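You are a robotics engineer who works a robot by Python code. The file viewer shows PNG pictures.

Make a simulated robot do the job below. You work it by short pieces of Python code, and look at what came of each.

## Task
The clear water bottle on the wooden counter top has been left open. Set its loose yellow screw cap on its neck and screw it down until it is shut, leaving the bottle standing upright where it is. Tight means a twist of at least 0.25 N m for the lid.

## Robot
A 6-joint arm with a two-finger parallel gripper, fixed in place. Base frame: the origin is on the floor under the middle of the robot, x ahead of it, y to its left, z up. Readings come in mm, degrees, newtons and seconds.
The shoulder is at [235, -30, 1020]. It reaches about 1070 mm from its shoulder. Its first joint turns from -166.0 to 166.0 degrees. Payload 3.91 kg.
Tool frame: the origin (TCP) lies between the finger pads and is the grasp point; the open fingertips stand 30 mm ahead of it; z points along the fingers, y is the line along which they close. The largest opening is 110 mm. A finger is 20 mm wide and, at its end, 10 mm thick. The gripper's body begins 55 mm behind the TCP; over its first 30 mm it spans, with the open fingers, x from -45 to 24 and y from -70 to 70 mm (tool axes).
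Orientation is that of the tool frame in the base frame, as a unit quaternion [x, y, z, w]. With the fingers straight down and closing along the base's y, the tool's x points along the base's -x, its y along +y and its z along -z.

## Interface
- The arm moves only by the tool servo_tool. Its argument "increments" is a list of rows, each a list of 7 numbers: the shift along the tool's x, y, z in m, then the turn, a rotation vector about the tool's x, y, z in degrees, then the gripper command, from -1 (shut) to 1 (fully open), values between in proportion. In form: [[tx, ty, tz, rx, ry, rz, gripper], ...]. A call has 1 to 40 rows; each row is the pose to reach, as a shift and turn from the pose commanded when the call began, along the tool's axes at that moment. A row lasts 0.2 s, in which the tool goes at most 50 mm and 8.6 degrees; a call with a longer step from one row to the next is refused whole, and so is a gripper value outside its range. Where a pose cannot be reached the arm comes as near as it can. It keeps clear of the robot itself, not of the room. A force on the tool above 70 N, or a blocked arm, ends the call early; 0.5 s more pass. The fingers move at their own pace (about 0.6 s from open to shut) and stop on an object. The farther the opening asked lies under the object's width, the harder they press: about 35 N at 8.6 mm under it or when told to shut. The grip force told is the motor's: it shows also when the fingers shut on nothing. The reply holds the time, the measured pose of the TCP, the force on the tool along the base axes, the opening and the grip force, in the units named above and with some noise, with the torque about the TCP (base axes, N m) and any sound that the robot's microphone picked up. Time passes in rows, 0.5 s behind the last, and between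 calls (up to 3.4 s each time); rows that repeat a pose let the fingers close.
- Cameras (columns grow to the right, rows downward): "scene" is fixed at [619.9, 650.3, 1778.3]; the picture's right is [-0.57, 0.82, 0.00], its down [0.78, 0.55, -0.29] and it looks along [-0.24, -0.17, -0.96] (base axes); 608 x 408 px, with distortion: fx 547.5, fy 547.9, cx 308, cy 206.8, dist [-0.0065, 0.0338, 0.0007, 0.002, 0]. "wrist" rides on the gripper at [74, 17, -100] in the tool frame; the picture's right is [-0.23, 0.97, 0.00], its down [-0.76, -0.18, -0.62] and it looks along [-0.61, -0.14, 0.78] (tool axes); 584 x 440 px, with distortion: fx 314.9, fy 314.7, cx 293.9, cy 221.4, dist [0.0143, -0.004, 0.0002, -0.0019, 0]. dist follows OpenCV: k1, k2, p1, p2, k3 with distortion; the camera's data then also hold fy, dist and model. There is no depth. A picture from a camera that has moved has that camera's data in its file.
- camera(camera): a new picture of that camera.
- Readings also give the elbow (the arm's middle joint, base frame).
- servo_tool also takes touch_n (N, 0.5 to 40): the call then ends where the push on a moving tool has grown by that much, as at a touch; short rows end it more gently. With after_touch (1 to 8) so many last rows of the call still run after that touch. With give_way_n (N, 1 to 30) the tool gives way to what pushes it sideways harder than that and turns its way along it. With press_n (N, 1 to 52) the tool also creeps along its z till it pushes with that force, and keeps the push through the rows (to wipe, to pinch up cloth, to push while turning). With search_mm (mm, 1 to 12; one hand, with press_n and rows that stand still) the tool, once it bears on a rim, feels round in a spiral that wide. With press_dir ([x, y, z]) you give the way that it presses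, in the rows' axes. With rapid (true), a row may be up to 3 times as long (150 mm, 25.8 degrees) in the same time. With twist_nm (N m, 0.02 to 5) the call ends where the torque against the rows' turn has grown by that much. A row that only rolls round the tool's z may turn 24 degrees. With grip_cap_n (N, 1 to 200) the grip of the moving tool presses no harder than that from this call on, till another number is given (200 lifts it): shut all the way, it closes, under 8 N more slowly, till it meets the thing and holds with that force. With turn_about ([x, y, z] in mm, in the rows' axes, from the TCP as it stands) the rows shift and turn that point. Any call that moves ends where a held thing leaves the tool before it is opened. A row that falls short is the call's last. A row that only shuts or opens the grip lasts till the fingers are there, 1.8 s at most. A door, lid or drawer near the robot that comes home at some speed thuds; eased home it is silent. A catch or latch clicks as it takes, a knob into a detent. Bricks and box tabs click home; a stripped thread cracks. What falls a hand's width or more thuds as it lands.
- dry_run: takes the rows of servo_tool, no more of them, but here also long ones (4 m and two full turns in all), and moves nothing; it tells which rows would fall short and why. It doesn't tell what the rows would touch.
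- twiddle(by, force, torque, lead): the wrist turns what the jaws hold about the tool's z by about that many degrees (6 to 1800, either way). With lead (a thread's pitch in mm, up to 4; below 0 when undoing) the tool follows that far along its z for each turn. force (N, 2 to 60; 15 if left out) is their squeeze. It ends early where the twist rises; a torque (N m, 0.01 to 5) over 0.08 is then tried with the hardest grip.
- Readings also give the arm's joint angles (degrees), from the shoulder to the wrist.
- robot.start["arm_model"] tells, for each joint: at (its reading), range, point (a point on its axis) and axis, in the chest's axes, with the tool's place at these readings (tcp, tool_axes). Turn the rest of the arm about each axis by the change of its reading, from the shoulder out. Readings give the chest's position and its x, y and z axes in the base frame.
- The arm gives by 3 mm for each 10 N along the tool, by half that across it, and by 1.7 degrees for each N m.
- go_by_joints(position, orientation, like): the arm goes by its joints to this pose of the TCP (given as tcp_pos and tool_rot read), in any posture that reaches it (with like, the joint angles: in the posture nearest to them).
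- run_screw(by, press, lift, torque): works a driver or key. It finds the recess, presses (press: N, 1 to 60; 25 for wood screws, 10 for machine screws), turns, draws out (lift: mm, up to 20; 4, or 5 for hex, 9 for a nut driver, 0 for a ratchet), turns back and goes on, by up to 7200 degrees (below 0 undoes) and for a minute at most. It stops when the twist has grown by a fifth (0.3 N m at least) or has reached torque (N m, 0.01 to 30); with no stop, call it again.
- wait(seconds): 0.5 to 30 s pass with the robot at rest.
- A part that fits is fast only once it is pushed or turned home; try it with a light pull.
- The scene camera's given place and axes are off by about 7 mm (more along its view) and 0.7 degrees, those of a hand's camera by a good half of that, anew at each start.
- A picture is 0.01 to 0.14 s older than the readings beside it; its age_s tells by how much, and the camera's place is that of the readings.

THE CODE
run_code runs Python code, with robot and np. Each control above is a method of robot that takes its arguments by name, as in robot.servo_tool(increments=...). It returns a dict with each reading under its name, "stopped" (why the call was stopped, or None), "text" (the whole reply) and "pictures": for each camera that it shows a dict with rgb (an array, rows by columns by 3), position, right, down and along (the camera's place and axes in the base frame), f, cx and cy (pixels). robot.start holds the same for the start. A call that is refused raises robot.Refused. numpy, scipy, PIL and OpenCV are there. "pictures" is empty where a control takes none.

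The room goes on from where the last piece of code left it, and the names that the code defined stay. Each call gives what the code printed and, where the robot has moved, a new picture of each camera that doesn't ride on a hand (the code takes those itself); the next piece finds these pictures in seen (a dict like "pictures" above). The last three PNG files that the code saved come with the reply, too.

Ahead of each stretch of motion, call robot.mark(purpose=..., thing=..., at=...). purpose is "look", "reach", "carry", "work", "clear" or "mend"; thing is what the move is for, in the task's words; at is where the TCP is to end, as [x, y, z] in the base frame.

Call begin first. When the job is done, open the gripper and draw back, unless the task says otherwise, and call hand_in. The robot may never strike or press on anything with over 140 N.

Request:
begin()

```text
The code runs in /workdir/runs/start0.
t: 0.0
tcp_pos: [453.9, 308.4, 1279.9]
tool_rot: [0.0, 1.0, 0.0, 0.0]
wrist_force: [0.3, 0.3, 0.2]
moment: [0.03, -0.01, -0.02]
width: 109.8
gripper_force: 0.0
joint angles: [-57.0, -9.1, 0.0, 99.9, 0.0, 89.2, 57.0]
elbow: [221.0, -50.6, 1451.4]
chest position: [235.6, -1.3, 1019.5]
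chest axes: [[1.0, 0.0, -0.0001], [0.0, 1.0, 0.0], [0.0001, 0.0, 1.0]]
at 0 s; pictures: scene
```

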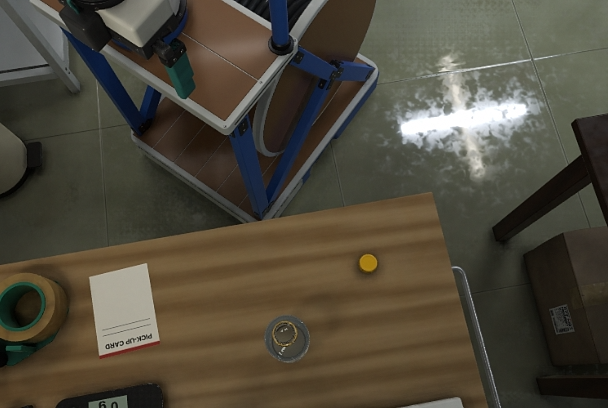

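```python
from PIL import Image
import cv2, os
s=robot.start
for k,v in s.items():
    if k!='pictures': print(k, v)
for k,p in s['pictures'].items():
    print(k,{a:b for a,b in p.items() if a!='rgb'})
w=robot.camera(camera='wrist')
print(w['text'])
pw=w['pictures']['wrist']
print({a:b for a,b in pw.items() if a!='rgb'})
Image.fromarray(pw['rgb']).resize((1168,880),Image.LANCZOS).save('w0.png')
ps=s['pictures']['scene']
Image.fromarray(ps['rgb'][220:400,230:410]).resize((1080,1080),Image.LANCZOS).save('s0c.png')
Image.fromarray(ps['rgb']).resize((1216,816),Image.LANCZOS).save('s0.png')
```

```text
stopped None
text t: 0.0
tcp_pos: [453.9, 308.4, 1279.9]
tool_rot: [0.0, 1.0, 0.0, 0.0]
wrist_force: [0.3, 0.3, 0.2]
moment: [0.03, -0.01, -0.02]
width: 109.8
gripper_force: 0.0
joint angles: [-57.0, -9.1, 0.0, 99.9, 0.0, 89.2, 57.0]
elbow: [221.0, -50.6, 1451.4]
chest position: [235.6, -1.3, 1019.5]
chest axes: [[1.0, 0.0, -0.0001], [0.0, 1.0, 0.0], [0.0001, 0.0, 1.0]]
t 0.0
tcp_pos [453.9, 308.4, 1279.9]
tool_rot [0.0, 1.0, 0.0, 0.0]
wrist_force [0.3, 0.3, 0.2]
moment [0.03, -0.01, -0.02]
width 109.8
gripper_force 0.0
joint angles [-57.0, -9.1, 0.0, 99.9, 0.0, 89.2, 57.0]
elbow [221.0, -50.6, 1451.4]
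chest position [235.6, -1.3, 1019.5]
chest axes [[1.0, 0.0, -0.0001], [0.0, 1.0, 0.0], [0.0001, 0.0, 1.0]]
arm_model {'at': [-56.96, -9.09, 0.0, 99.9, 0.0, 89.2, 56.95], 'range': [[-164.0, 164.0], [-84.0, 118.0], [0.0, 0.0], [2.0, 147.0], [-164.0, 164.0], [-115.0, 115.0], [-172.0, 172.0]], 'point': [[-0.1, -30.0, -149.9], [-0.1, -30.0, 0.1], [-11.2, -47.1, 127.5], [-14.9, -52.8, 431.2], [60.4, 63.1, 470.7], [219.9, 308.2, 466.6], [219.9, 308.2, 396.6]], 'axis': [[0.0001, 0.0, -1.0], [-0.8383, 0.5452, 0.0], [0.0, 0.0, 0.0], [-0.8383, 0.5452, 0.0], [0.5452, 0.8382, -0.014], [-0.8383, 0.5452, -0.0001], [0.0001, 0.0, -1.0]], 'slides': [False, False, False, False, False, False, False], 'tcp': [219.9, 308.1, 261.6], 'tool_axes': [[-1.0, -0.0001, -0.0001], [-0.0001, 1.0, 0.0], [0.0001, 0.0, -1.0]]}
scene {'position': array([ 619.9,  650.3, 1778.3]), 'right': array([-0.5741,  0.8188,  0.    ]), 'down': array([ 0.7827,  0.5488, -0.2934]), 'along': array([-0.2402, -0.1684, -0.956 ]), 'f': 547.5, 'cx': 308.0, 'cy': 206.8, 'fy': 547.9, 'dist': array([-0.0065,  0.0338,  0.0007,  0.002 ,  0.    ]), 'model': 'radial', 'age_s': 0.099}
wrist {'position': array([ 382. ,  325.7, 1382.2]), 'right': array([ 0.2259,  0.9742, -0.0011]), 'down': array([ 0.7616, -0.176 ,  0.6238]), 'along': array([ 0.6075, -0.1418, -0.7816]), 'f': 314.9, 'cx': 293.9, 'cy': 221.4, 'fy': 314.7, 'dist': array([ 0.0143, -0.004 ,  0.0002, -0.0019,  0.    ]), 'model': 'radial', 'age_s': 0.042}
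taken
{'position': array([ 382. ,  325.7, 1382.2]), 'right': array([ 0.2259,  0.9742, -0.0011]), 'down': array([ 0.7616, -0.176 ,  0.6238]), 'along': array([ 0.6075, -0.1418, -0.7816]), 'f': 314.9, 'cx': 293.9, 'cy': 221.4, 'fy': 314.7, 'dist': array([ 0.0143, -0.004 ,  0.0002, -0.0019,  0.    ]), 'model': 'radial', 'age_s': 0.042}
at 0 s; pictures: w0.png, s0c.png, s0.png
```

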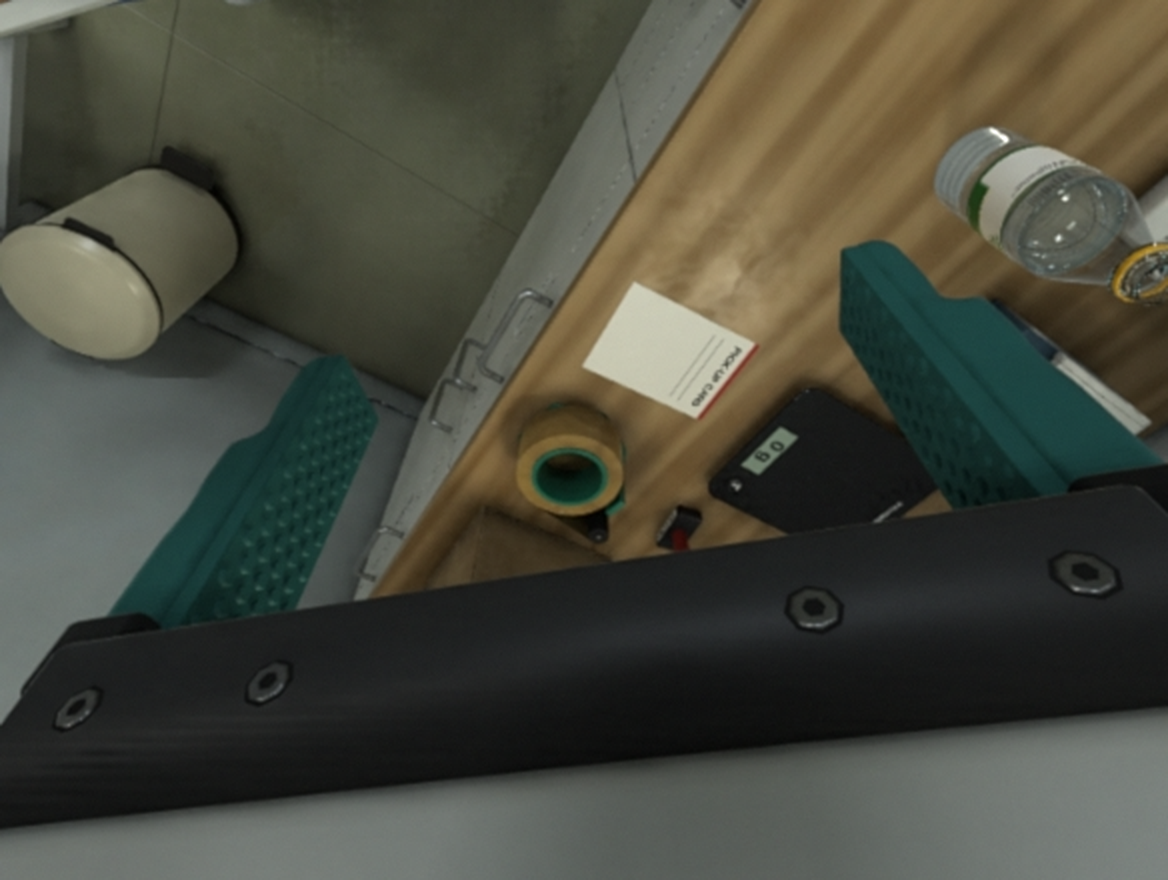

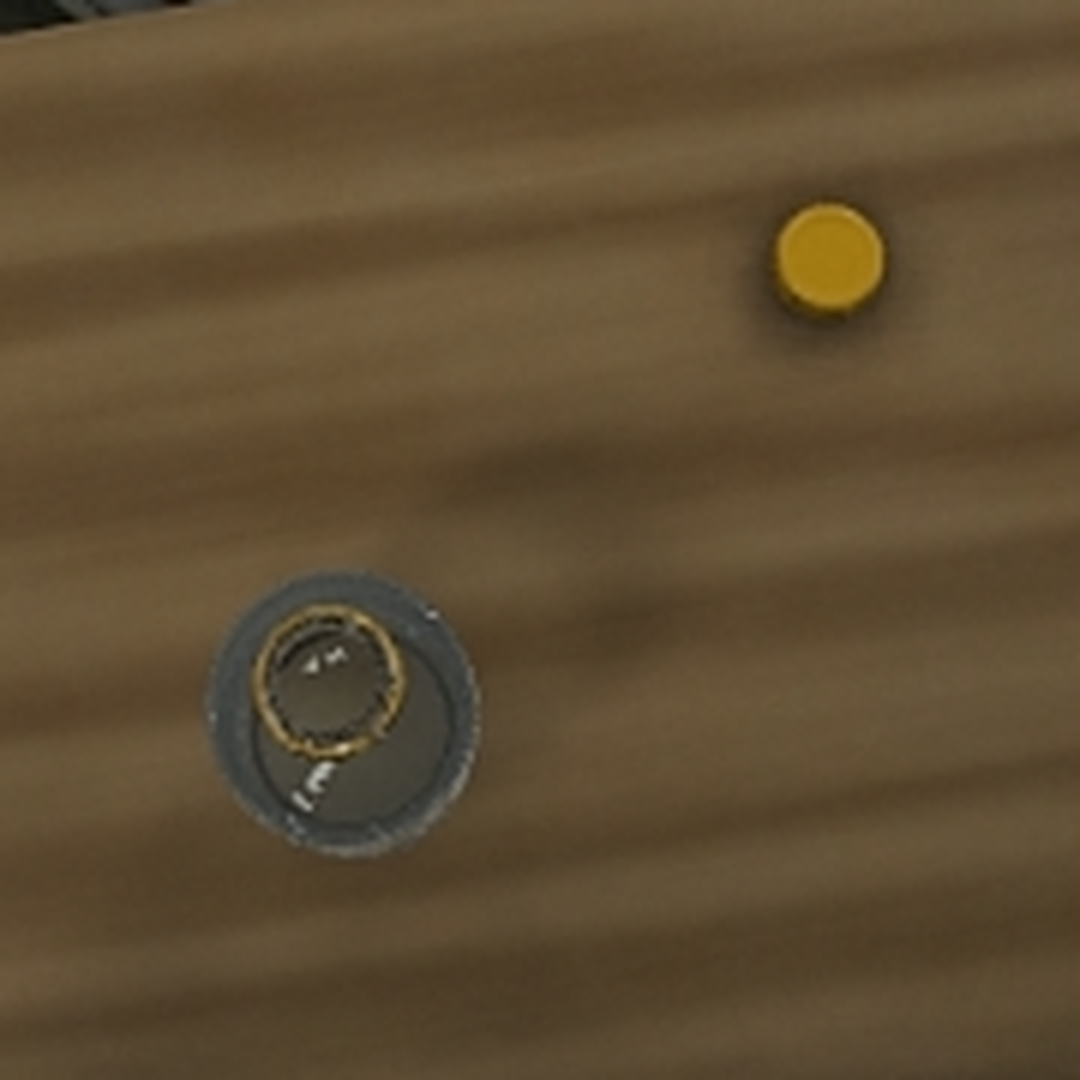

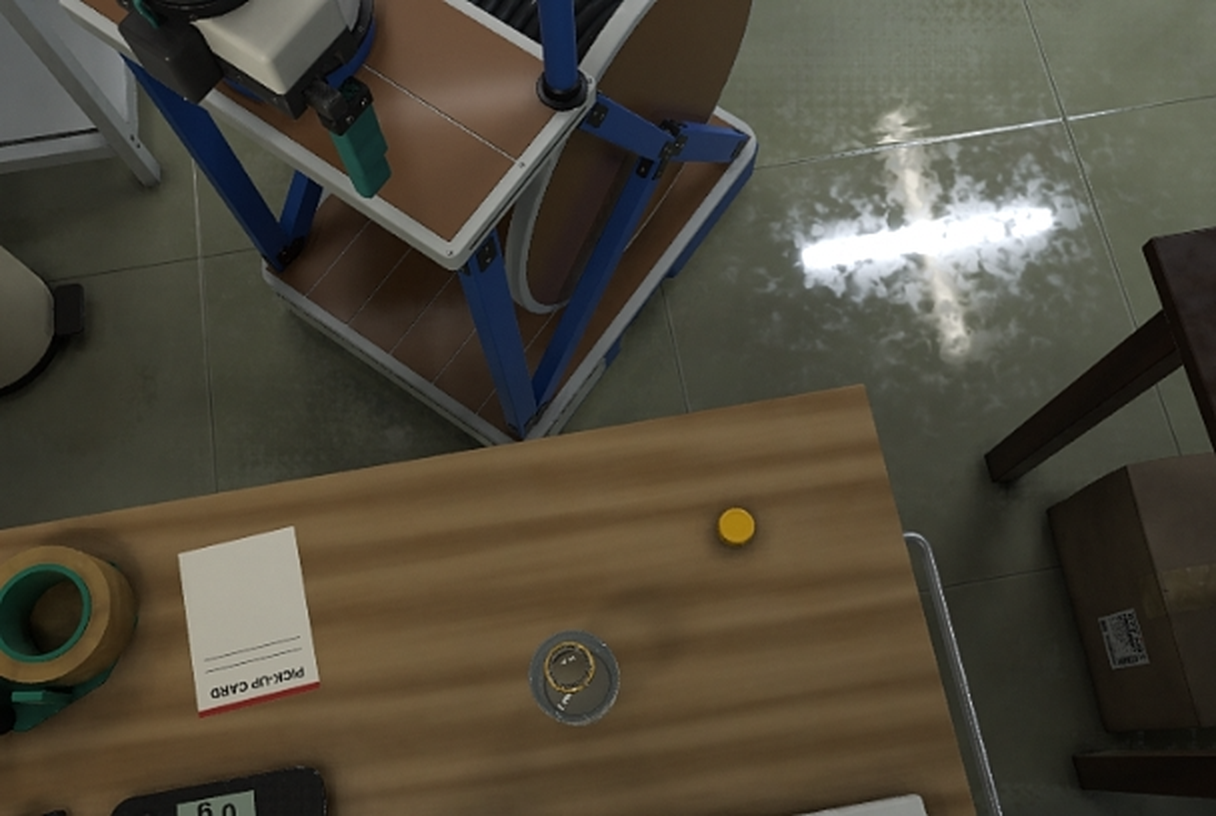

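```python
from scipy.spatial.transform import Rotation as R
from scipy.optimize import least_squares
np.set_printoptions(precision=2,suppress=True)
def Kof(p): return np.array([[p['f'],0,p['cx']],[0,p['fy'],p['cy']],[0,0,1.]])
def Rof(p): return np.array([p['right'],p['down'],p['along']]).T
def ray(p,u,v):
    n=cv2.undistortPoints(np.array([[[u,v]]],float),Kof(p),np.array(p['dist']))[0,0]
    d=Rof(p)@np.array([n[0],n[1],1]); return np.array(p['position'],float),d/np.linalg.norm(d)
def proj(p,X):
    X=np.atleast_2d(X).astype(float)
    Xc=(X-p['position'])@Rof(p)
    return cv2.projectPoints(Xc,np.zeros(3),np.zeros(3),Kof(p),np.array(p['dist']))[0][:,0]
def onz(p,u,v,z):
    o,d=ray(p,u,v); return o+d*(z-o[2])/d[2]
def tri(rs):
    A=np.zeros((3,3));b=np.zeros(3)
    for o,d in rs:
        M=np.eye(3)-np.outer(d,d);A+=M;b+=M@o
    X=np.linalg.solve(A,b)
    return X,[float(np.linalg.norm((np.eye(3)-np.outer(d,d))@(X-o))) for o,d in rs]
h=lambda a:(a[0]/2-.5,a[1]/2-.5)
for a,b in zip([(179,552),(293,527),(319,688),(199,716)],[(584,365),(635,283),(758,346),(697,419)]):
    print(tri([ray(ps,*h(a)),ray(pw,*h(b))]))
print('neck',tri([ray(ps,230+329/6-.5,220+681/6-.5),ray(pw,*h((1148,273)))]))
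Image.fromarray(pw['rgb'][40:180,444:584]).resize((980,980),Image.LANCZOS).save('w0c.png')
```

```text
(array([703.35, 245.87, 840.62]), [0.33179828785153553, 0.3317982878514778])
(array([630.08, 311.48, 838.01]), [0.541984522683845, 0.5419845226835408])
(array([722.27, 417.28, 837.89]), [0.4110848548033608, 0.4110848548033989])
(array([797.52, 348.86, 837.11]), [1.4292240284573257, 1.42922402845715])
neck (array([ 594.34,  595.38, 1047.45]), [0.6762395785780984, 0.6762395785782305])
at 0 s; pictures: w0c.png
```

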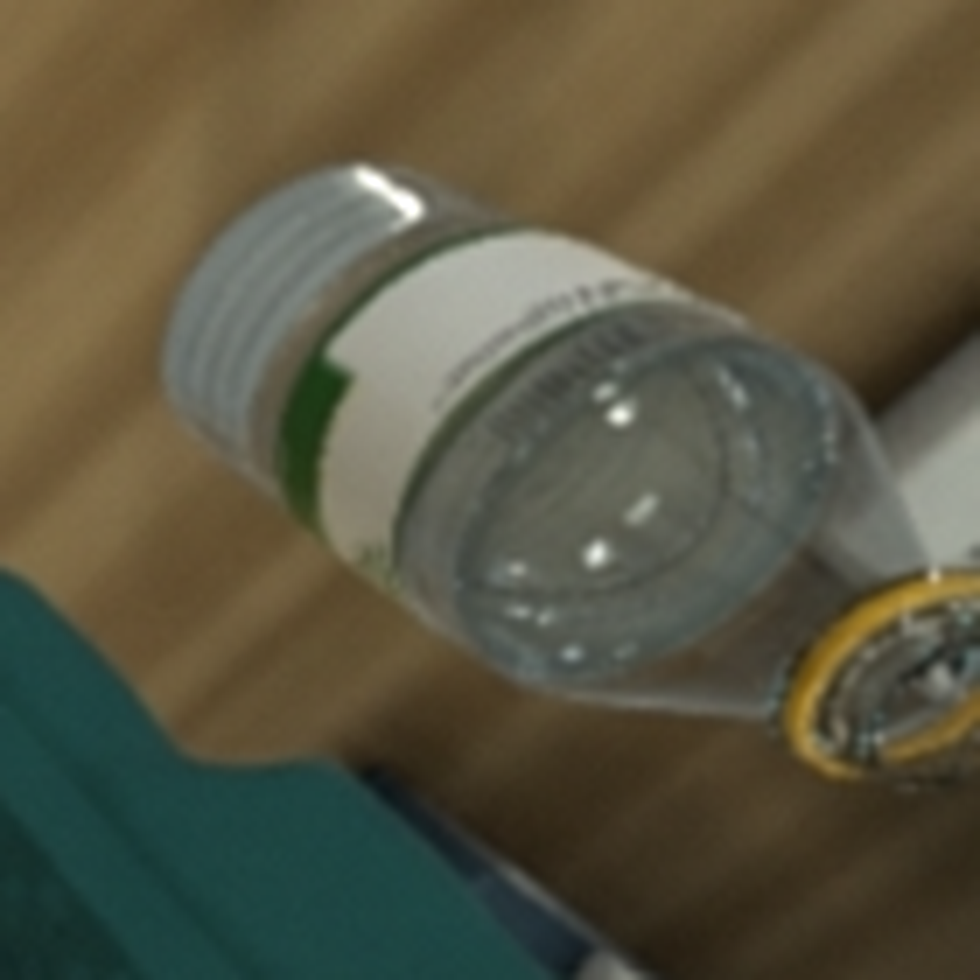

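```python
c6=lambda x,y:(230+x/6-.5,220+y/6-.5)
for z in (850,855):
    print(onz(ps,*c6(830,256),z), np.linalg.norm(onz(ps,*c6(776,256),z)-onz(ps,*c6(885,256),z)))
print('ring dia',np.linalg.norm(onz(ps,*c6(253,681),1047)-onz(ps,*c6(405,681),1047)))
print('body',onz(ps,*c6(345,713),990),np.linalg.norm(onz(ps,*c6(208,713),990)-onz(ps,*c6(482,713),990)))
print('counter corner',onz(ps,431,192,838), onz(ps,0,264,838), onz(ps,486,407,838))
```

```text
[409.08 628.1  850.  ] 31.214290023634053
[410.21 628.22 855.  ] 31.046163932803328
ring dia 33.073972204085386
body [596.69 597.95 990.  ] 64.0846202075586
counter corner [232.9  650.81 838.  ] [777.08 104.53 838.  ] [495.23 912.9  838.  ]
at 0 s; pictures: none, as the robot has not moved
```

```python
print('pole',onz(ps,281,45,860),onz(ps,279,0,1000),onz(ps,279,0,1100))
R0=R.from_quat([0,1,0,0])
def Ryaw(a): return R.from_euler('z',a,degrees=True)*R0
cmd={'p':np.array(s['tcp_pos'],float),'R':R0}
def gw(wd): return float(np.clip(wd/55-1,-1,1))
def mkrows(poses):
    rows=[]
    for p,Rr,g in poses:
        t=cmd['R'].inv().apply(np.array(p)-cmd['p'])/1000
        rv=(cmd['R'].inv()*Rr).as_rotvec(degrees=True)
        rows.append([*map(float,t),*map(float,rv),float(g)])
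    return rows
log=[]
def short(r):
    print(r['text'])
def go(poses,**kw):
    r=robot.servo_tool(increments=mkrows(poses),**kw)
    if r['stopped'] is None and not kw.get('press_n'):
        cmd['p']=np.array(poses[-1][0],float);cmd['R']=poses[-1][1]
    else:
        cmd['p']=np.array(r['tcp_pos'],float);cmd['R']=R.from_quat(r['tool_rot'])
    log.append(r); short(r); return r
def ease(n):
    t=np.arange(1,n+1)/n
    return 0.5*(t)+0.5*(1-np.cos(np.pi*t))/2
def bez(P,t):
    P=[np.array(p,float) for p in P]
    while len(P)>1: P=[a*(1-t)+b*t for a,b in zip(P[:-1],P[1:])]
    return P[0]
P1=[cmd['p'],[425,560,1230],[409,628,1100],[409,628,990]]
poses1=[(bez(P1,t),Ryaw(120*t),gw(110-50*t)) for t in ease(19)]
rows=np.array(mkrows(poses1))
print(np.linalg.norm(np.diff(rows[:,:3],axis=0),axis=1).max(),np.abs(np.diff(rows[:,5])).max())
print(robot.dry_run(increments=rows.tolist())['text'])
```

```text
pole [151.74 258.14 860.  ] [ 154.47  264.02 1000.  ] [ 214.27  313.65 1100.  ]
0.03358509860291124 8.11265546518203
every row is in reach
at 0 s; pictures: scene
```

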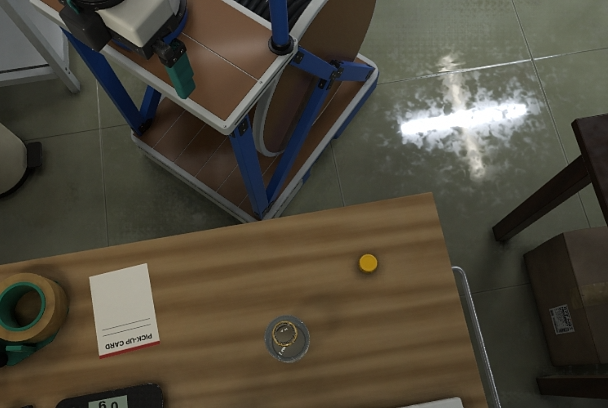

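```python
P1=[cmd['p'],[425,560,1230],[409,628,1100],[409,628,950]]
poses1=[(bez(P1,t),Ryaw(120*t),gw(110-54*t)) for t in ease(19)]
robot.mark(purpose='reach',thing='yellow screw cap',at=[409,628,950])
r=go(poses1)
print(r['pictures'].keys())
def wpic(name,scale=2):
    w=robot.camera(camera='wrist'); p=w['pictures']['wrist']
    Image.fromarray(p['rgb']).resize((584*scale,440*scale),Image.LANCZOS).save(name+'.png')
    return p
pw1=wpic('w1'); r1=r
print({a:b for a,b in pw1.items() if a!='rgb'})
```

```text
t: 4.9
tcp_pos: [408.8, 627.9, 950.7]
tool_rot: [0.866, -0.5, -0.002, 0.0]
wrist_force: [0.0, 0.1, 0.3]
moment: [0.02, -0.01, 0.01]
width: 56.0
gripper_force: 0.3
joint angles: [-75.0, 36.6, 0.0, 84.2, 0.3, 59.2, -45.1]
elbow: [307.6, 249.7, 1339.9]
joints allow a turn about the tool's z of: [210.0, -120.0]
chest position: [235.6, -1.2, 1019.5]
chest axes: [[1.0, 0.0, -0.0001], [0.0, 1.0, -0.0002], [0.0001, 0.0002, 1.0]]
dict_keys([])
{'position': array([ 433.3,  555.1, 1051.4]), 'right': array([-0.96, -0.29,  0.  ]), 'down': array([-0.22,  0.75,  0.63]), 'along': array([-0.18,  0.6 , -0.78]), 'f': 314.9, 'cx': 293.9, 'cy': 221.4, 'fy': 314.7, 'dist': array([ 0.01, -0.  ,  0.  , -0.  ,  0.  ]), 'model': 'radial', 'age_s': 0.032}
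at 5 s; pictures: scene, w1.png
```

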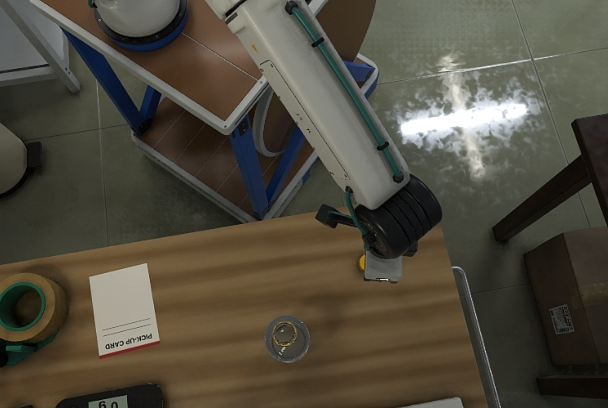

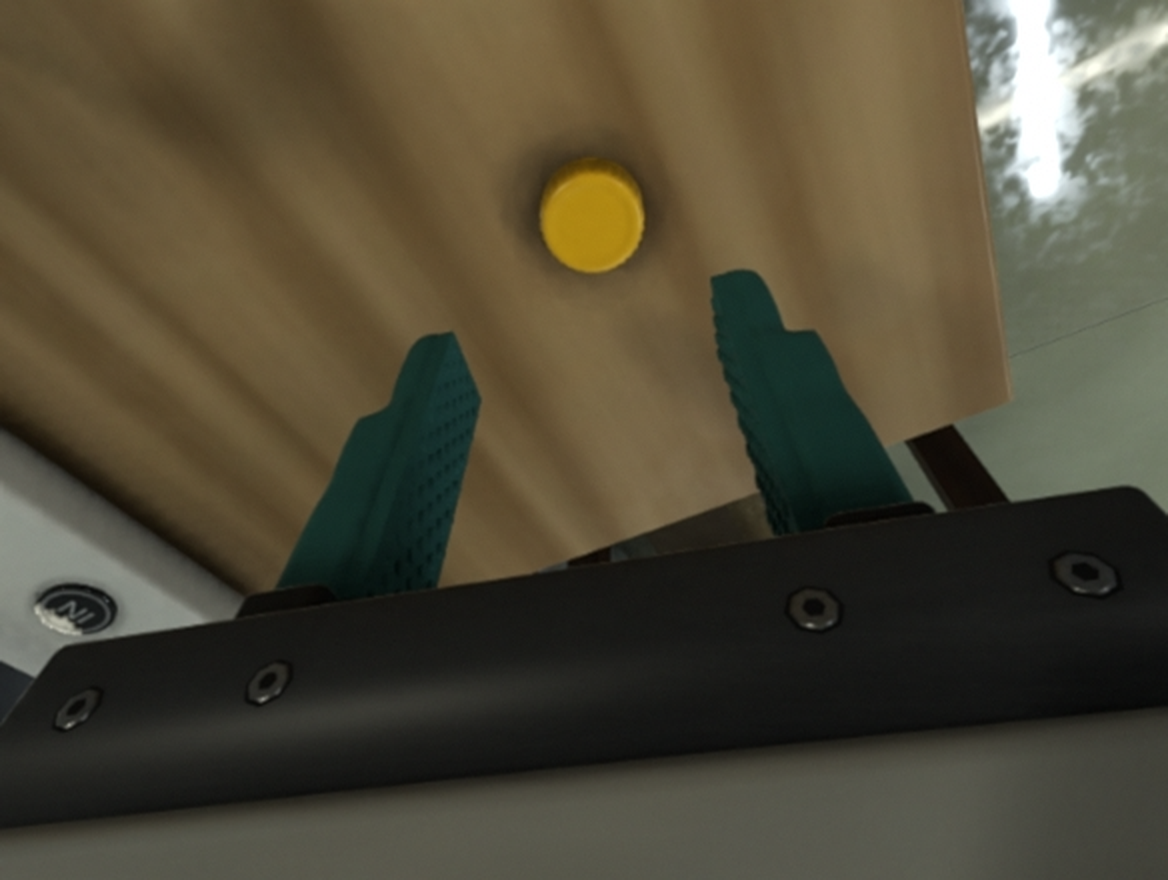

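```python
def intool(p,r):
    Rt=R.from_quat(r['tool_rot']); q=dict(p)
    q['position']=Rt.inv().apply(p['position']-np.array(r['tcp_pos']))
    for k in('right','down','along'): q[k]=Rt.inv().apply(p[k])
    return q
q0=intool(pw,s);q1=intool(pw1,r1)
np.set_printoptions(precision=4,suppress=True)
for q in(q0,q1): print(q['position'],q['right'],q['down'],q['along'])
np.set_printoptions(precision=2,suppress=True)
def ony(q,u,v,y):
    o,d=ray(q,u,v); return o+d*(y-o[1])/d[1]
for a in [(454,332),(481,400)]: print(ony(q1,*h(a),-28))
for a in [(711,279)]: print(ony(q1,*h(a),28))
for a in [(345,357),(378,420)]: print(ony(q0,*h(a),-55))
for a in [(841,251),(840,325)]: print(ony(q0,*h(a),55))
print(tri([ray(ps,*c6(830,256)),ray(pw1,*h((592,222)))]))
Image.fromarray(pw1['rgb'][60:220,190:410]).resize((1320,960),Image.BICUBIC).save('w1c.png')
a=Image.fromarray(pw['rgb'][165:245,130:210]).resize((640,640),Image.BICUBIC)
b=Image.fromarray(pw['rgb'][105:185,400:480]).resize((640,640),Image.BICUBIC)
Image.fromarray(np.hstack([np.array(a),np.array(b)])).save('w0f.png')
```

```text
[  71.9   17.3 -102.3] [-0.2259  0.9742  0.0011] [-0.7616 -0.176  -0.6238] [-0.6075 -0.1418  0.7816]
[  74.9478   15.3821 -100.9297] [-0.228   0.9736 -0.0009] [-0.7614 -0.1789 -0.6231] [-0.6069 -0.1414  0.782 ]
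[ 17.13 -28.    21.04]
[ -0.7  -28.    20.33]
[14.58 28.   25.31]
[ 10.93 -55.    24.83]
[ -7.2  -55.    24.16]
[13.84 55.   19.17]
[-2.71 55.   18.87]
(array([407.93, 627.23, 836.94]), [1.8555328484791016, 1.8555328484791633])
at 5 s; pictures: w1c.png, w0f.png
```

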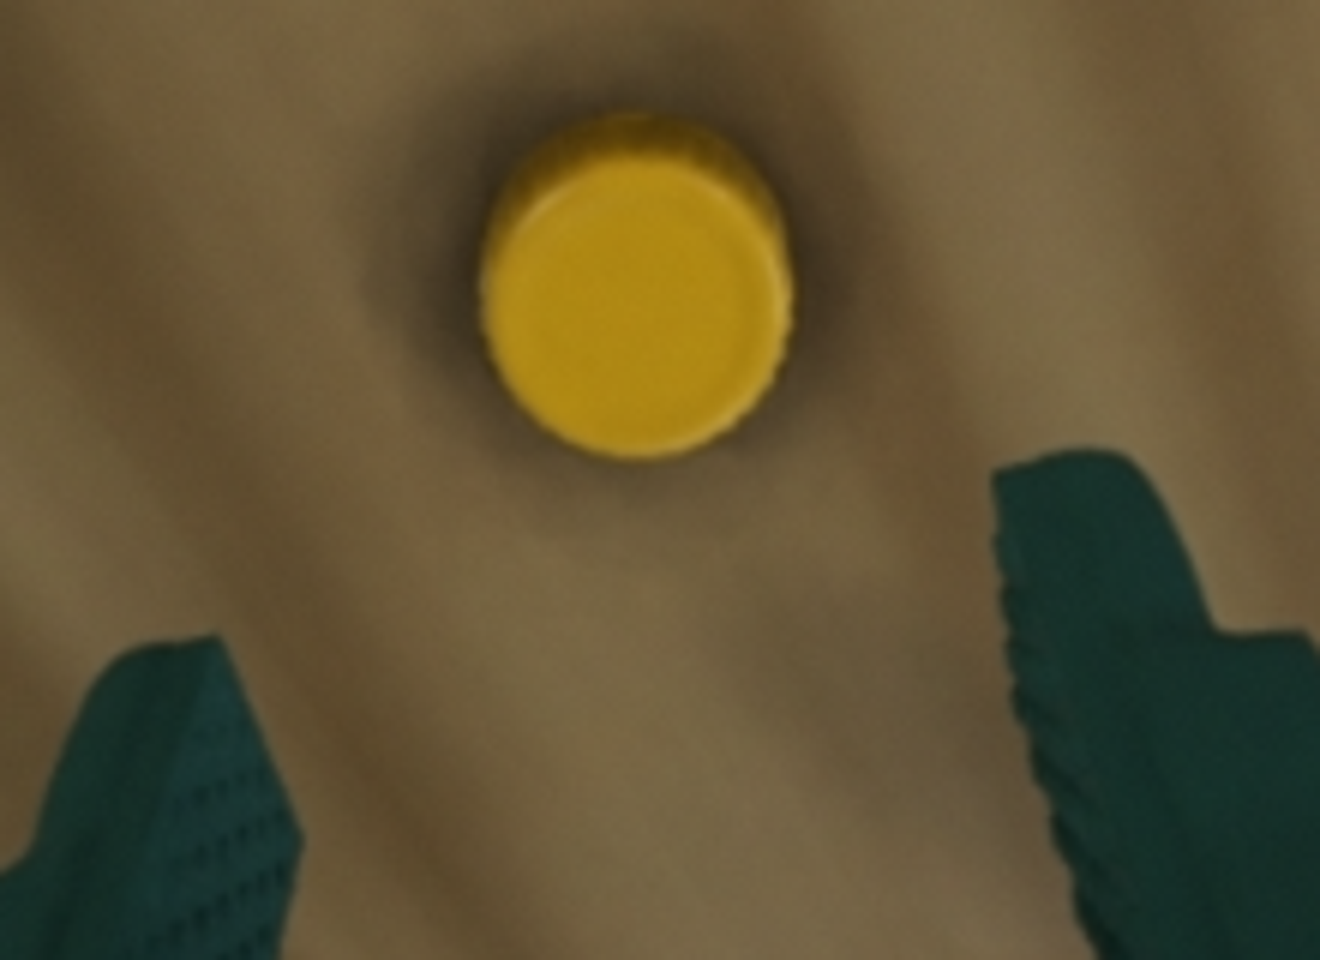

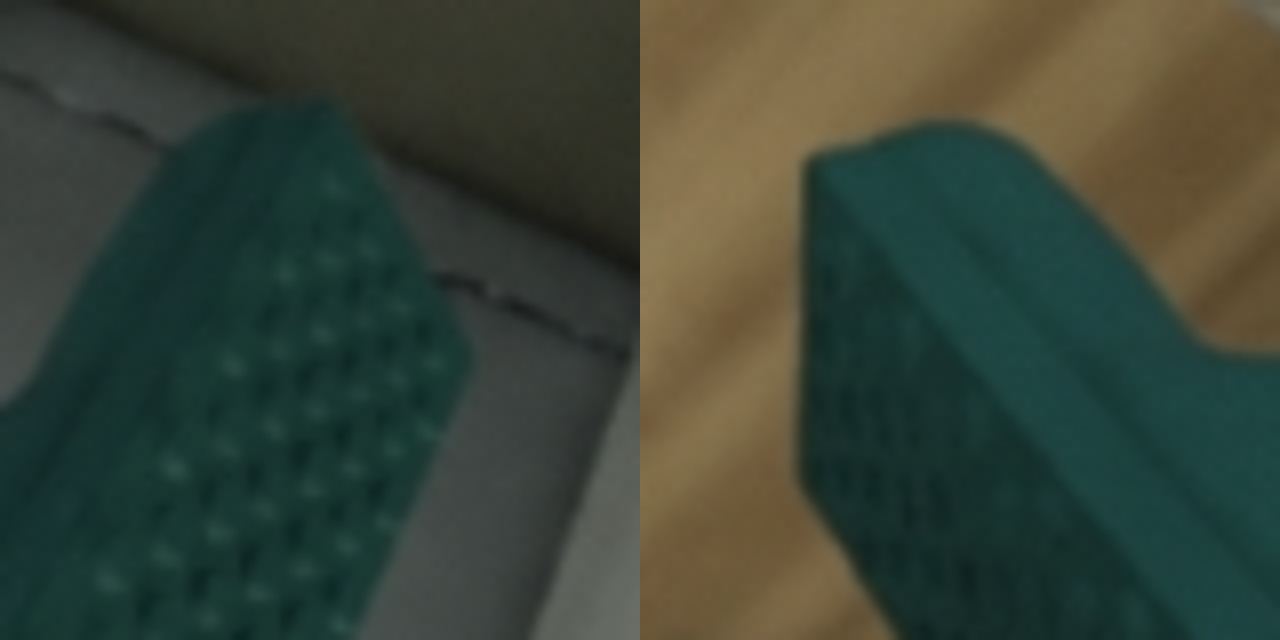

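```python
def crop(p,x0,y0,w_,h_,sc,gain=1.0):
    im=np.clip(p['rgb'][y0:y0+h_,x0:x0+w_].astype(float)*gain,0,255).astype(np.uint8)
    return np.array(Image.fromarray(im).resize((w_*sc,h_*sc),Image.BICUBIC))
# average several stills of the scene for less grain
Image.fromarray(np.hstack([crop(ps,80,255,90,110,8),crop(pw,285,120,100,110,8)])).save('a.png')
Image.fromarray(np.hstack([crop(ps,150,30,60,80,10,1.8),crop(ps,400,170,60,80,10,1.3)])).save('b.png')
Image.fromarray(crop(pw1,470,170,60,60,10)).save('c.png')
```

```text
at 5 s; pictures: a.png, b.png, c.png
```

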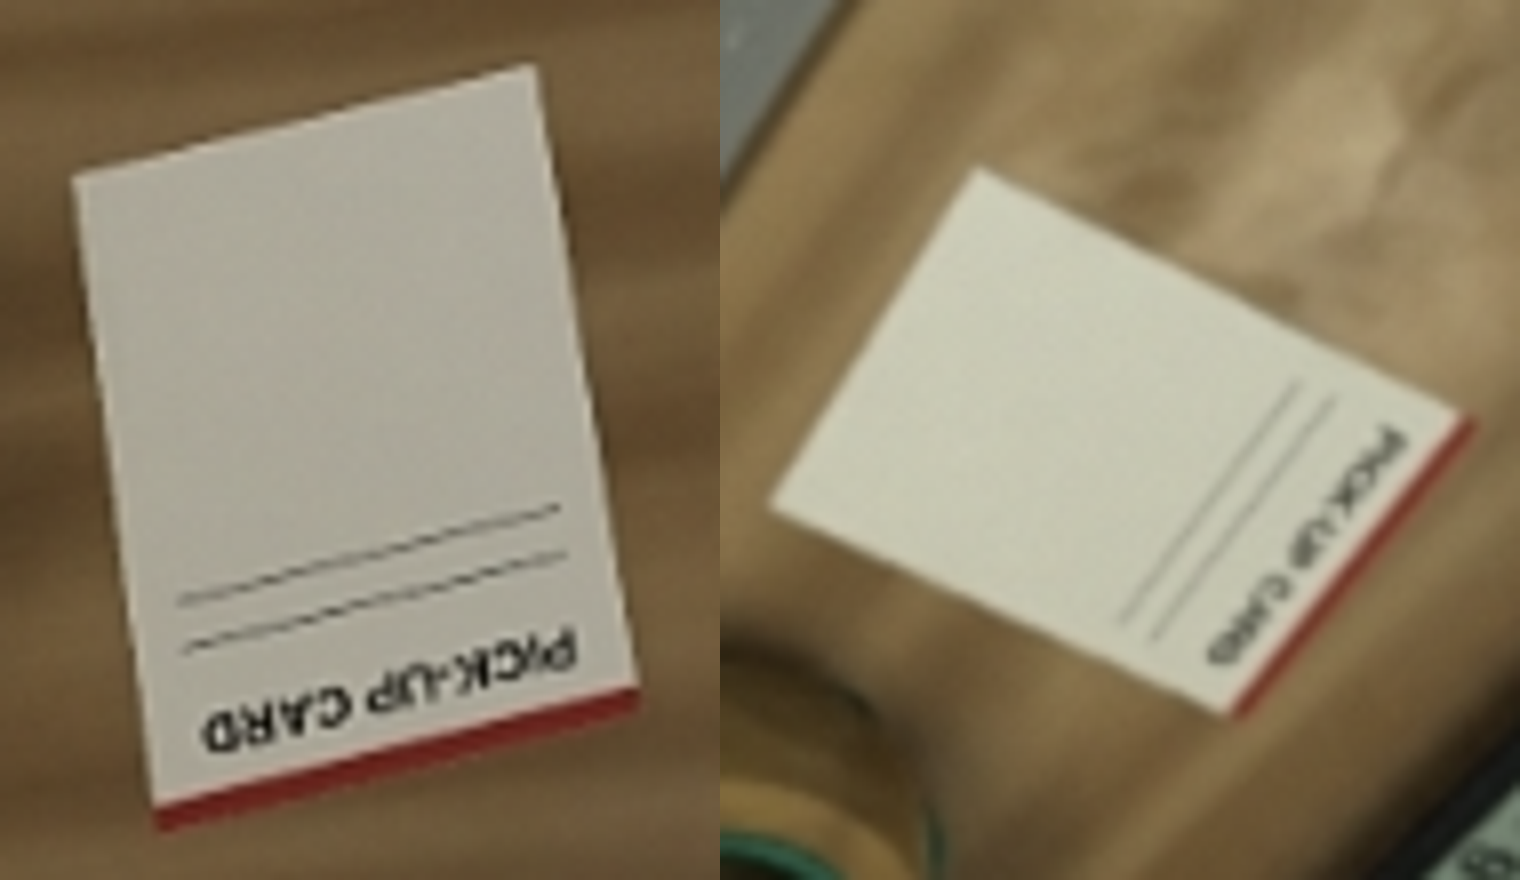

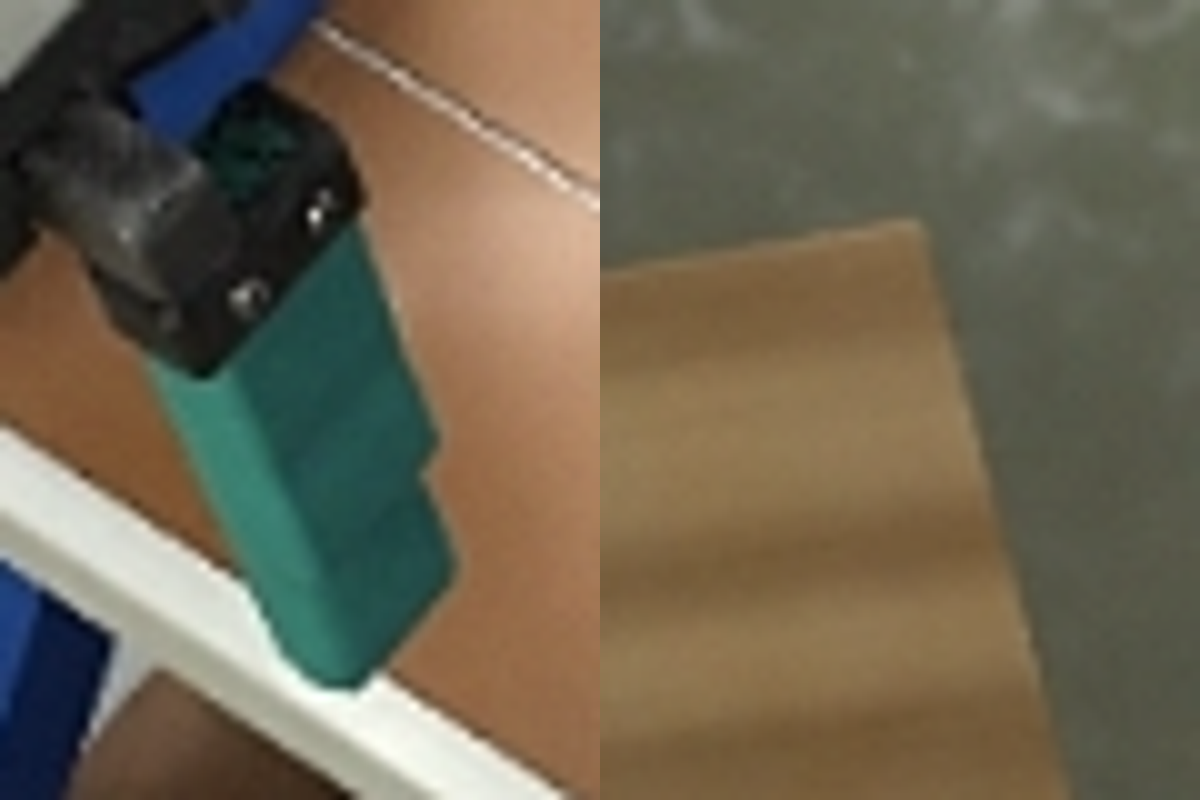

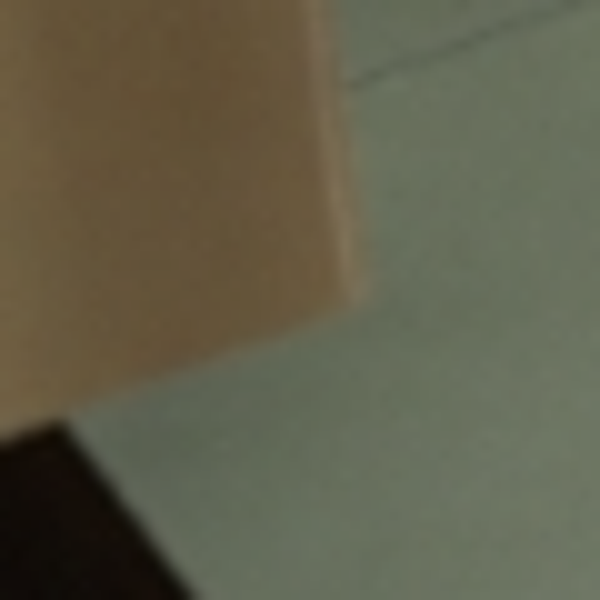

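```python
def avgpic(cam,n=6):
    ps_=[robot.camera(camera=cam)['pictures'][cam] for _ in range(n)]
    p=dict(ps_[0]); p['rgb']=np.mean([q['rgb'].astype(float) for q in ps_],axis=0)
    print(cam,'pos',np.mean([q['position'] for q in ps_],axis=0),np.std([q['position'] for q in ps_],axis=0))
    for k in('position','right','down','along'): p[k]=np.mean([q[k] for q in ps_],axis=0)
    return p
pw1a=avgpic('wrist',4)
from scipy.ndimage import map_coordinates
def contour_pts(p,c,r0,r1,n=48,ch=None):
    im=p['rgb'].astype(float)
    f=(im[...,0]-im[...,2])/(im[...,0]+im[...,2]+10) if ch is None else ch
    out=[]
    for a in np.linspace(0,2*np.pi,n,endpoint=False):
        rr=np.arange(r0,r1,0.1);u=c[0]+rr*np.cos(a);v=c[1]+rr*np.sin(a)
        val=map_coordinates(f,[v,u],order=1)
        g=np.convolve(np.gradient(val),np.ones(9)/9,'same');i=np.argmin(g)
        out.append((u[i],v[i]))
    return np.array(out)
def yel(p):
    im=p['rgb'].astype(float); return im[...,0]*0.6+im[...,1]*0.4-im[...,2]*1.5
cw1=contour_pts(pw1a,(296,107.5),20,35,ch=yel(pw1a))
cs0=contour_pts(ps,(367.8,262.8),5,14,n=24,ch=yel(ps))
im=crop(pw1a,256,67,80,80,10).copy()
for u,v in cw1: cv2.circle(im,(int((u-256+.5)*10),int((v-67+.5)*10)),2,(255,0,0),-1)
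im2=crop(ps,348,243,40,40,20).copy()
for u,v in cs0: cv2.circle(im2,(int((u-348+.5)*20),int((v-243+.5)*20)),2,(255,0,0),-1)
Image.fromarray(np.hstack([im,im2])).save('a.png')
```

```text
wrist pos [ 433.3  555.1 1051.4] [0. 0. 0.]
at 5 s; pictures: a.png
```

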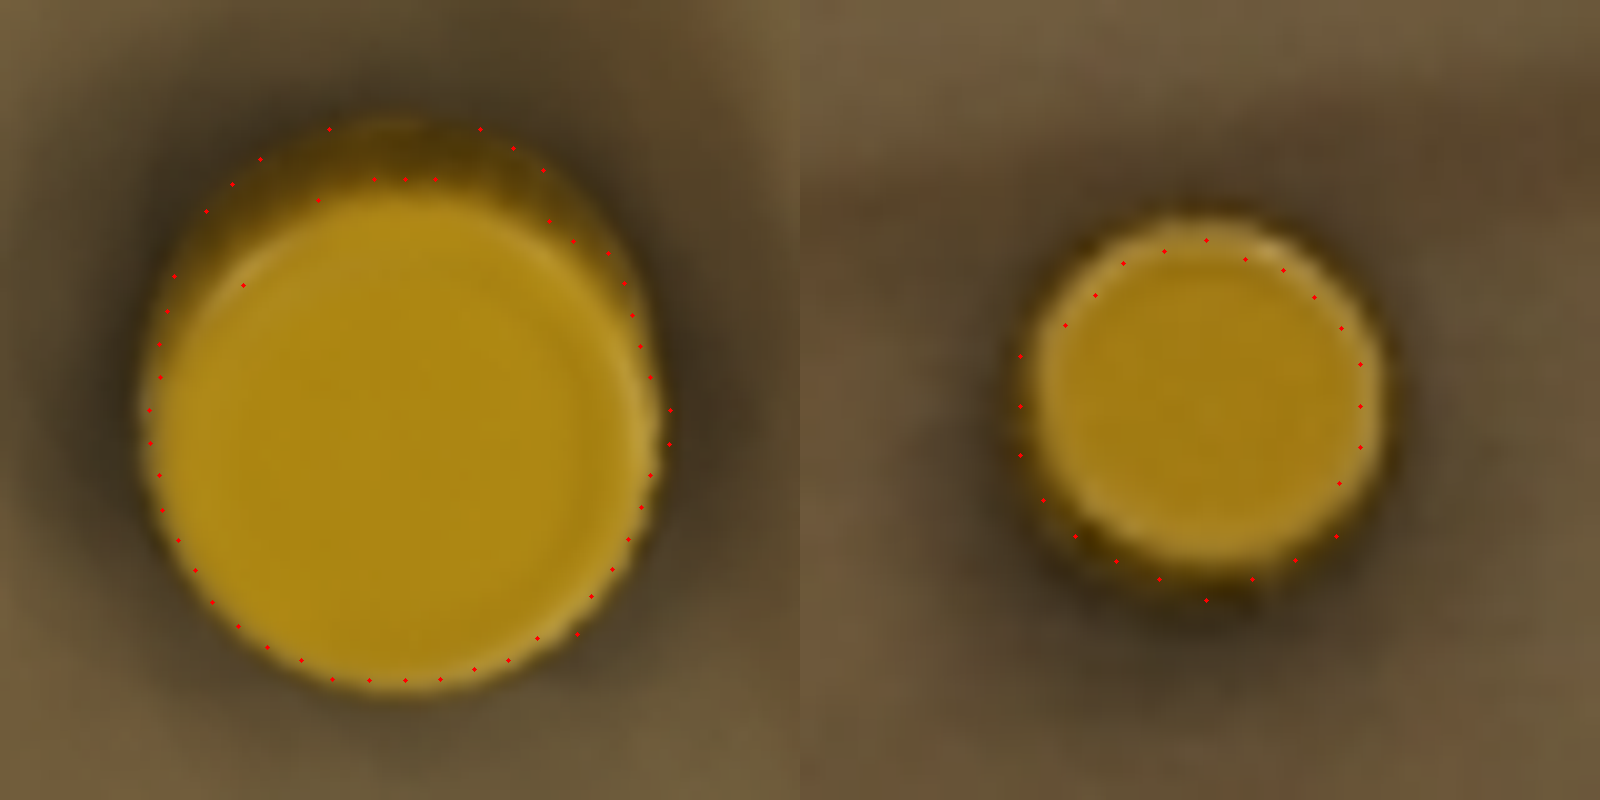

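```python
red=lambda p:p['rgb'][...,0].astype(float)
cw1=contour_pts(pw1a,(296,110.5),20,33,ch=red(pw1a))
cw1_top=np.array([c for c in cw1 if c[1]>108])
cw1_bot=np.array([(256+x/10-.5,67+y/10-.5) for x,y in [(400,115),(330,126),(260,158),(205,211),(480,128),(545,165),(590,212)]])
cs0=contour_pts(ps,(367.8,262.2),5,14,n=24,ch=red(ps))
def adj(p,d):
    q=dict(p);Rc=Rof(p)
    U,_,Vt=np.linalg.svd(Rc);Rc=U@Vt
    q['position']=p['position']+Rc@d[:3]
    Rn=Rc@R.from_rotvec(d[3:],degrees=True).as_matrix()
    q['right'],q['down'],q['along']=Rn.T
    return q
qn=dict(q1); qn['position']=np.array([74,17,-100.])
for k in('right','down','along'): qn[k]=(q0[k]+q1[k])/2
def circ_res(p,pts,c,rad):
    # pixel-like distance of pts from a level circle
    out=[]
    for u,v in pts:
        X=onz(p,u,v,c[2]); d=np.linalg.norm(X[:2]-c[:2])-rad
        out.append(d*p['f']/((X-p['position'])@p['along']))
    return np.array(out)
k8=lambda x0,y0,x,y,sc=8:(x0+x/sc-.5,y0+y/sc-.5)
card_s=[k8(80,255,*a) for a in[(72,178),(534,63),(641,709),(157,833),(177,603),(561,508),(183,651),(568,553)]]
card_w=[k8(285,120,a[0]-720,a[1]) for a in[(768,505),(977,165),(1479,424),(1236,723),(1120,625),(1301,381),(1150,643),(1336,398)]]
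corner_s=k8(400,170,321,217,10); corner_w=k8(470,170,370,303,10)
fing=[((171.1,177.0),110,-1,1),((188.9,208.9),110,-1,-1),((420.1,124.5),110,1,1),((419.3,164.3),110,1,-1),((226.2,165.3),56,-1,1),((240.0,198.7),56,-1,-1),((354.8,138.2),56,1,1)]
def edge_pts(p,a,b,n=8,half=4,sign=1):
    im=p['rgb'].astype(float);f=im[...,0]-im[...,2]*0.5-im[...,1]*0.5
    a=np.array(a,float);b=np.array(b,float);t=(b-a)/np.linalg.norm(b-a);nn=np.array([-t[1],t[0]]);out=[]
    for s_ in np.linspace(0,1,n):
        c=a+(b-a)*s_;rr=np.arange(-half,half,0.1)
        val=np.mean([map_coordinates(f,[c[1]+rr*nn[1]+k*t[1],c[0]+rr*nn[0]+k*t[0]],order=1) for k in range(-3,4)],axis=0)
        g=np.abs(np.convolve(np.gradient(val),np.ones(15)/15,'same'));out.append(c+nn*rr[np.argmax(g)])
    return np.array(out)
E_s=edge_pts(ps,(10,262.5),(420,194)); E_w0=edge_pts(pw,(195,285),(375,8)); E_w1=edge_pts(pw1a,(483,10),(504,190))
E2_s=edge_pts(ps,(434,202),(448,258),n=4); E2_w1=edge_pts(pw1a,(415,229),(500,202),n=4)
def line_res(p,pts,c,ang,z):
    n=np.array([-np.sin(ang),np.cos(ang)]);out=[]
    for u,v in pts:
        X=onz(p,u,v,z);out.append(((X[:2]-c)@n)*p['f']/((X-p['position'])@p['along']))
    return np.array(out)
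names=['zt','cx','cy','ch','cr','fa','fd','fz','kx','ky','ang']
def base_res(x):
    ds,dw=x[:6],x[6:12];v=dict(zip(names,x[12:]))
    S,W0,W1,Q=adj(ps,ds),adj(pw,dw),adj(pw1a,dw),adj(qn,dw)
    res={}
    res['prior']=np.r_[ds/[3,3,6,.4,.4,.4],dw/[2,2,4,.25,.25,.25],(v['fz']-30)/1.0,v['fd']/1.0]
    res['card']=np.concatenate([proj(W0,onz(S,*a,v['zt']+.5))[0]-b for a,b in zip(card_s,card_w)])/.5
    K=np.array([v['kx'],v['ky'],v['zt']])
    res['corner']=np.r_[proj(S,K)[0]-corner_s,proj(W1,K)[0]-corner_w]/1.
    res['edge']=np.r_[line_res(S,E_s,K[:2],v['ang'],v['zt']),line_res(W0,E_w0,K[:2],v['ang'],v['zt']),line_res(W1,E_w1,K[:2],v['ang'],v['zt']),line_res(S,E2_s,K[:2],v['ang']+np.pi/2,v['zt']),line_res(W1,E2_w1,K[:2],v['ang']+np.pi/2,v['zt'])]/1.5
    top=np.array([v['cx'],v['cy'],v['zt']+v['ch']-.7]);bot=np.array([v['cx'],v['cy'],v['zt']])
    res['cap']=np.r_[circ_res(W1,cw1_top,top,v['cr'])/.6,circ_res(W1,cw1_bot,bot,v['cr'])/.6,circ_res(S,cs0,top,v['cr']-.3)/.8]
    res['fing']=np.concatenate([proj(Q,[sx*v['fa'],sy*(w_/2+v['fd']),v['fz']])[0]-uv for uv,w_,sy,sx in fing])/.7
    return res
x0=np.r_[np.zeros(12),835,409,628,14,15.5,9.5,0,30,233,651,-np.pi/4]
sol=least_squares(lambda x:np.concatenate(list(base_res(x).values())),x0)
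sd=np.sqrt(np.diag(np.linalg.inv(sol.jac.T@sol.jac)))
print(sol.x[:6],sol.x[6:12]);print(sd[:12]);print({n:(round(a,2),round(b,2)) for n,a,b in zip(names,sol.x[12:],sd[12:])})
for k,v in base_res(sol.x).items(): print(k,v)
```

```text
[-1.17 -0.35 -2.12  0.22 -0.21  0.08] [ 0.8   0.89  5.38 -0.22 -0.12 -0.11]
[2.64 2.7  3.91 0.17 0.16 0.18 0.48 0.71 1.28 0.16 0.17 0.11]
{'zt': (np.float64(847.89), np.float64(2.64)), 'cx': (np.float64(410.67), np.float64(0.3)), 'cy': (np.float64(622.51), np.float64(0.89)), 'ch': (np.float64(12.87), np.float64(1.25)), 'cr': (np.float64(15.33), np.float64(0.22)), 'fa': (np.float64(9.39), np.float64(0.15)), 'fd': (np.float64(0.76), np.float64(0.35)), 'fz': (np.float64(29.95), np.float64(0.93)), 'kx': (np.float64(233.37), np.float64(1.88)), 'ky': (np.float64(645.38), np.float64(1.07)), 'ang': (np.float64(-0.79), np.float64(0.0))}
prior [-0.39 -0.12 -0.35  0.54 -0.52  0.2   0.4   0.44  1.34 -0.9  -0.49 -0.45
 -0.05  0.76]
card [-0.02  0.55 -0.96  0.34 -0.33 -0.09  1.1  -0.33 -1.1   0.44 -0.05 -0.89
 -0.34 -0.19 -0.55 -0.92]
corner [ 0.28 -0.26  0.05  0.13]
edge [ 1.2   1.13  1.11  0.74  0.56  0.52  0.39  0.19  0.06 -0.51 -0.03 -0.66
 -0.99 -1.42 -1.62 -1.66  0.2   0.16  0.36  0.04  0.02 -0.11 -0.1  -0.21
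 -0.11 -0.15 -0.13  0.1  -0.01  0.18  0.17  0.15]
cap [-0.06  0.44 -0.08  0.23  0.7  -0.23  0.2   0.1   0.14 -0.19 -0.19  0.31
 -0.08  0.21 -0.4  -0.32  0.27 -0.37 -0.33  0.22  0.24 -0.25 -0.57 -0.22
  0.96  0.07  0.07  0.46  0.51  0.05 -0.37 -0.75 -0.22  0.12  0.13 -0.18
 -0.2  -0.07 -0.33  0.13 -0.22  0.13 -0.21 -0.08 -0.59 -0.33 -0.41 -0.31
 -0.15  0.17 -0.13  0.19 -0.03 -0.55  0.04  0.22]
fing [-0.12  0.06 -0.36  0.04  0.11 -0.4   0.12 -0.44  0.29  0.15  0.37  0.32
 -0.54  0.12]
at 5 s; pictures: none, as the robot has not moved
```

```python
p0=cmd['p'].copy();p1=np.array([409,622.5,900])
robot.mark(purpose='reach',thing='yellow screw cap',at=p1.tolist())
r2=go([(p0+(p1-p0)*t,Ryaw(120+15*t),gw(56-8*t)) for t in ease(4)])
pw2=avgpic('wrist',4)
Image.fromarray(crop(pw2,190,80,220,160,6)).save('w2c.png')
print(intool(pw2,r2)['position'])
```

```text
t: 6.6
tcp_pos: [409.1, 621.6, 901.6]
tool_rot: [0.924, -0.381, 0.0, -0.002]
wrist_force: [-0.4, 0.8, 0.2]
moment: [0.01, 0.01, -0.04]
width: 52.2
gripper_force: 0.1
joint angles: [-75.0, 39.0, 0.0, 87.3, 0.0, 53.4, -60.1]
elbow: [312.3, 262.5, 1327.0]
joints allow a turn about the tool's z of: [230.0, -110.0]
chest position: [235.6, -1.2, 1019.5]
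chest axes: [[1.0, 0.0, -0.0001], [0.0, 1.0, -0.0002], [0.0001, 0.0002, 1.0]]
wrist pos [ 451.   558.5 1001.6] [0. 0. 0.]
[  74.05   14.86 -100.17]
at 7 s; pictures: scene, w2c.png
```

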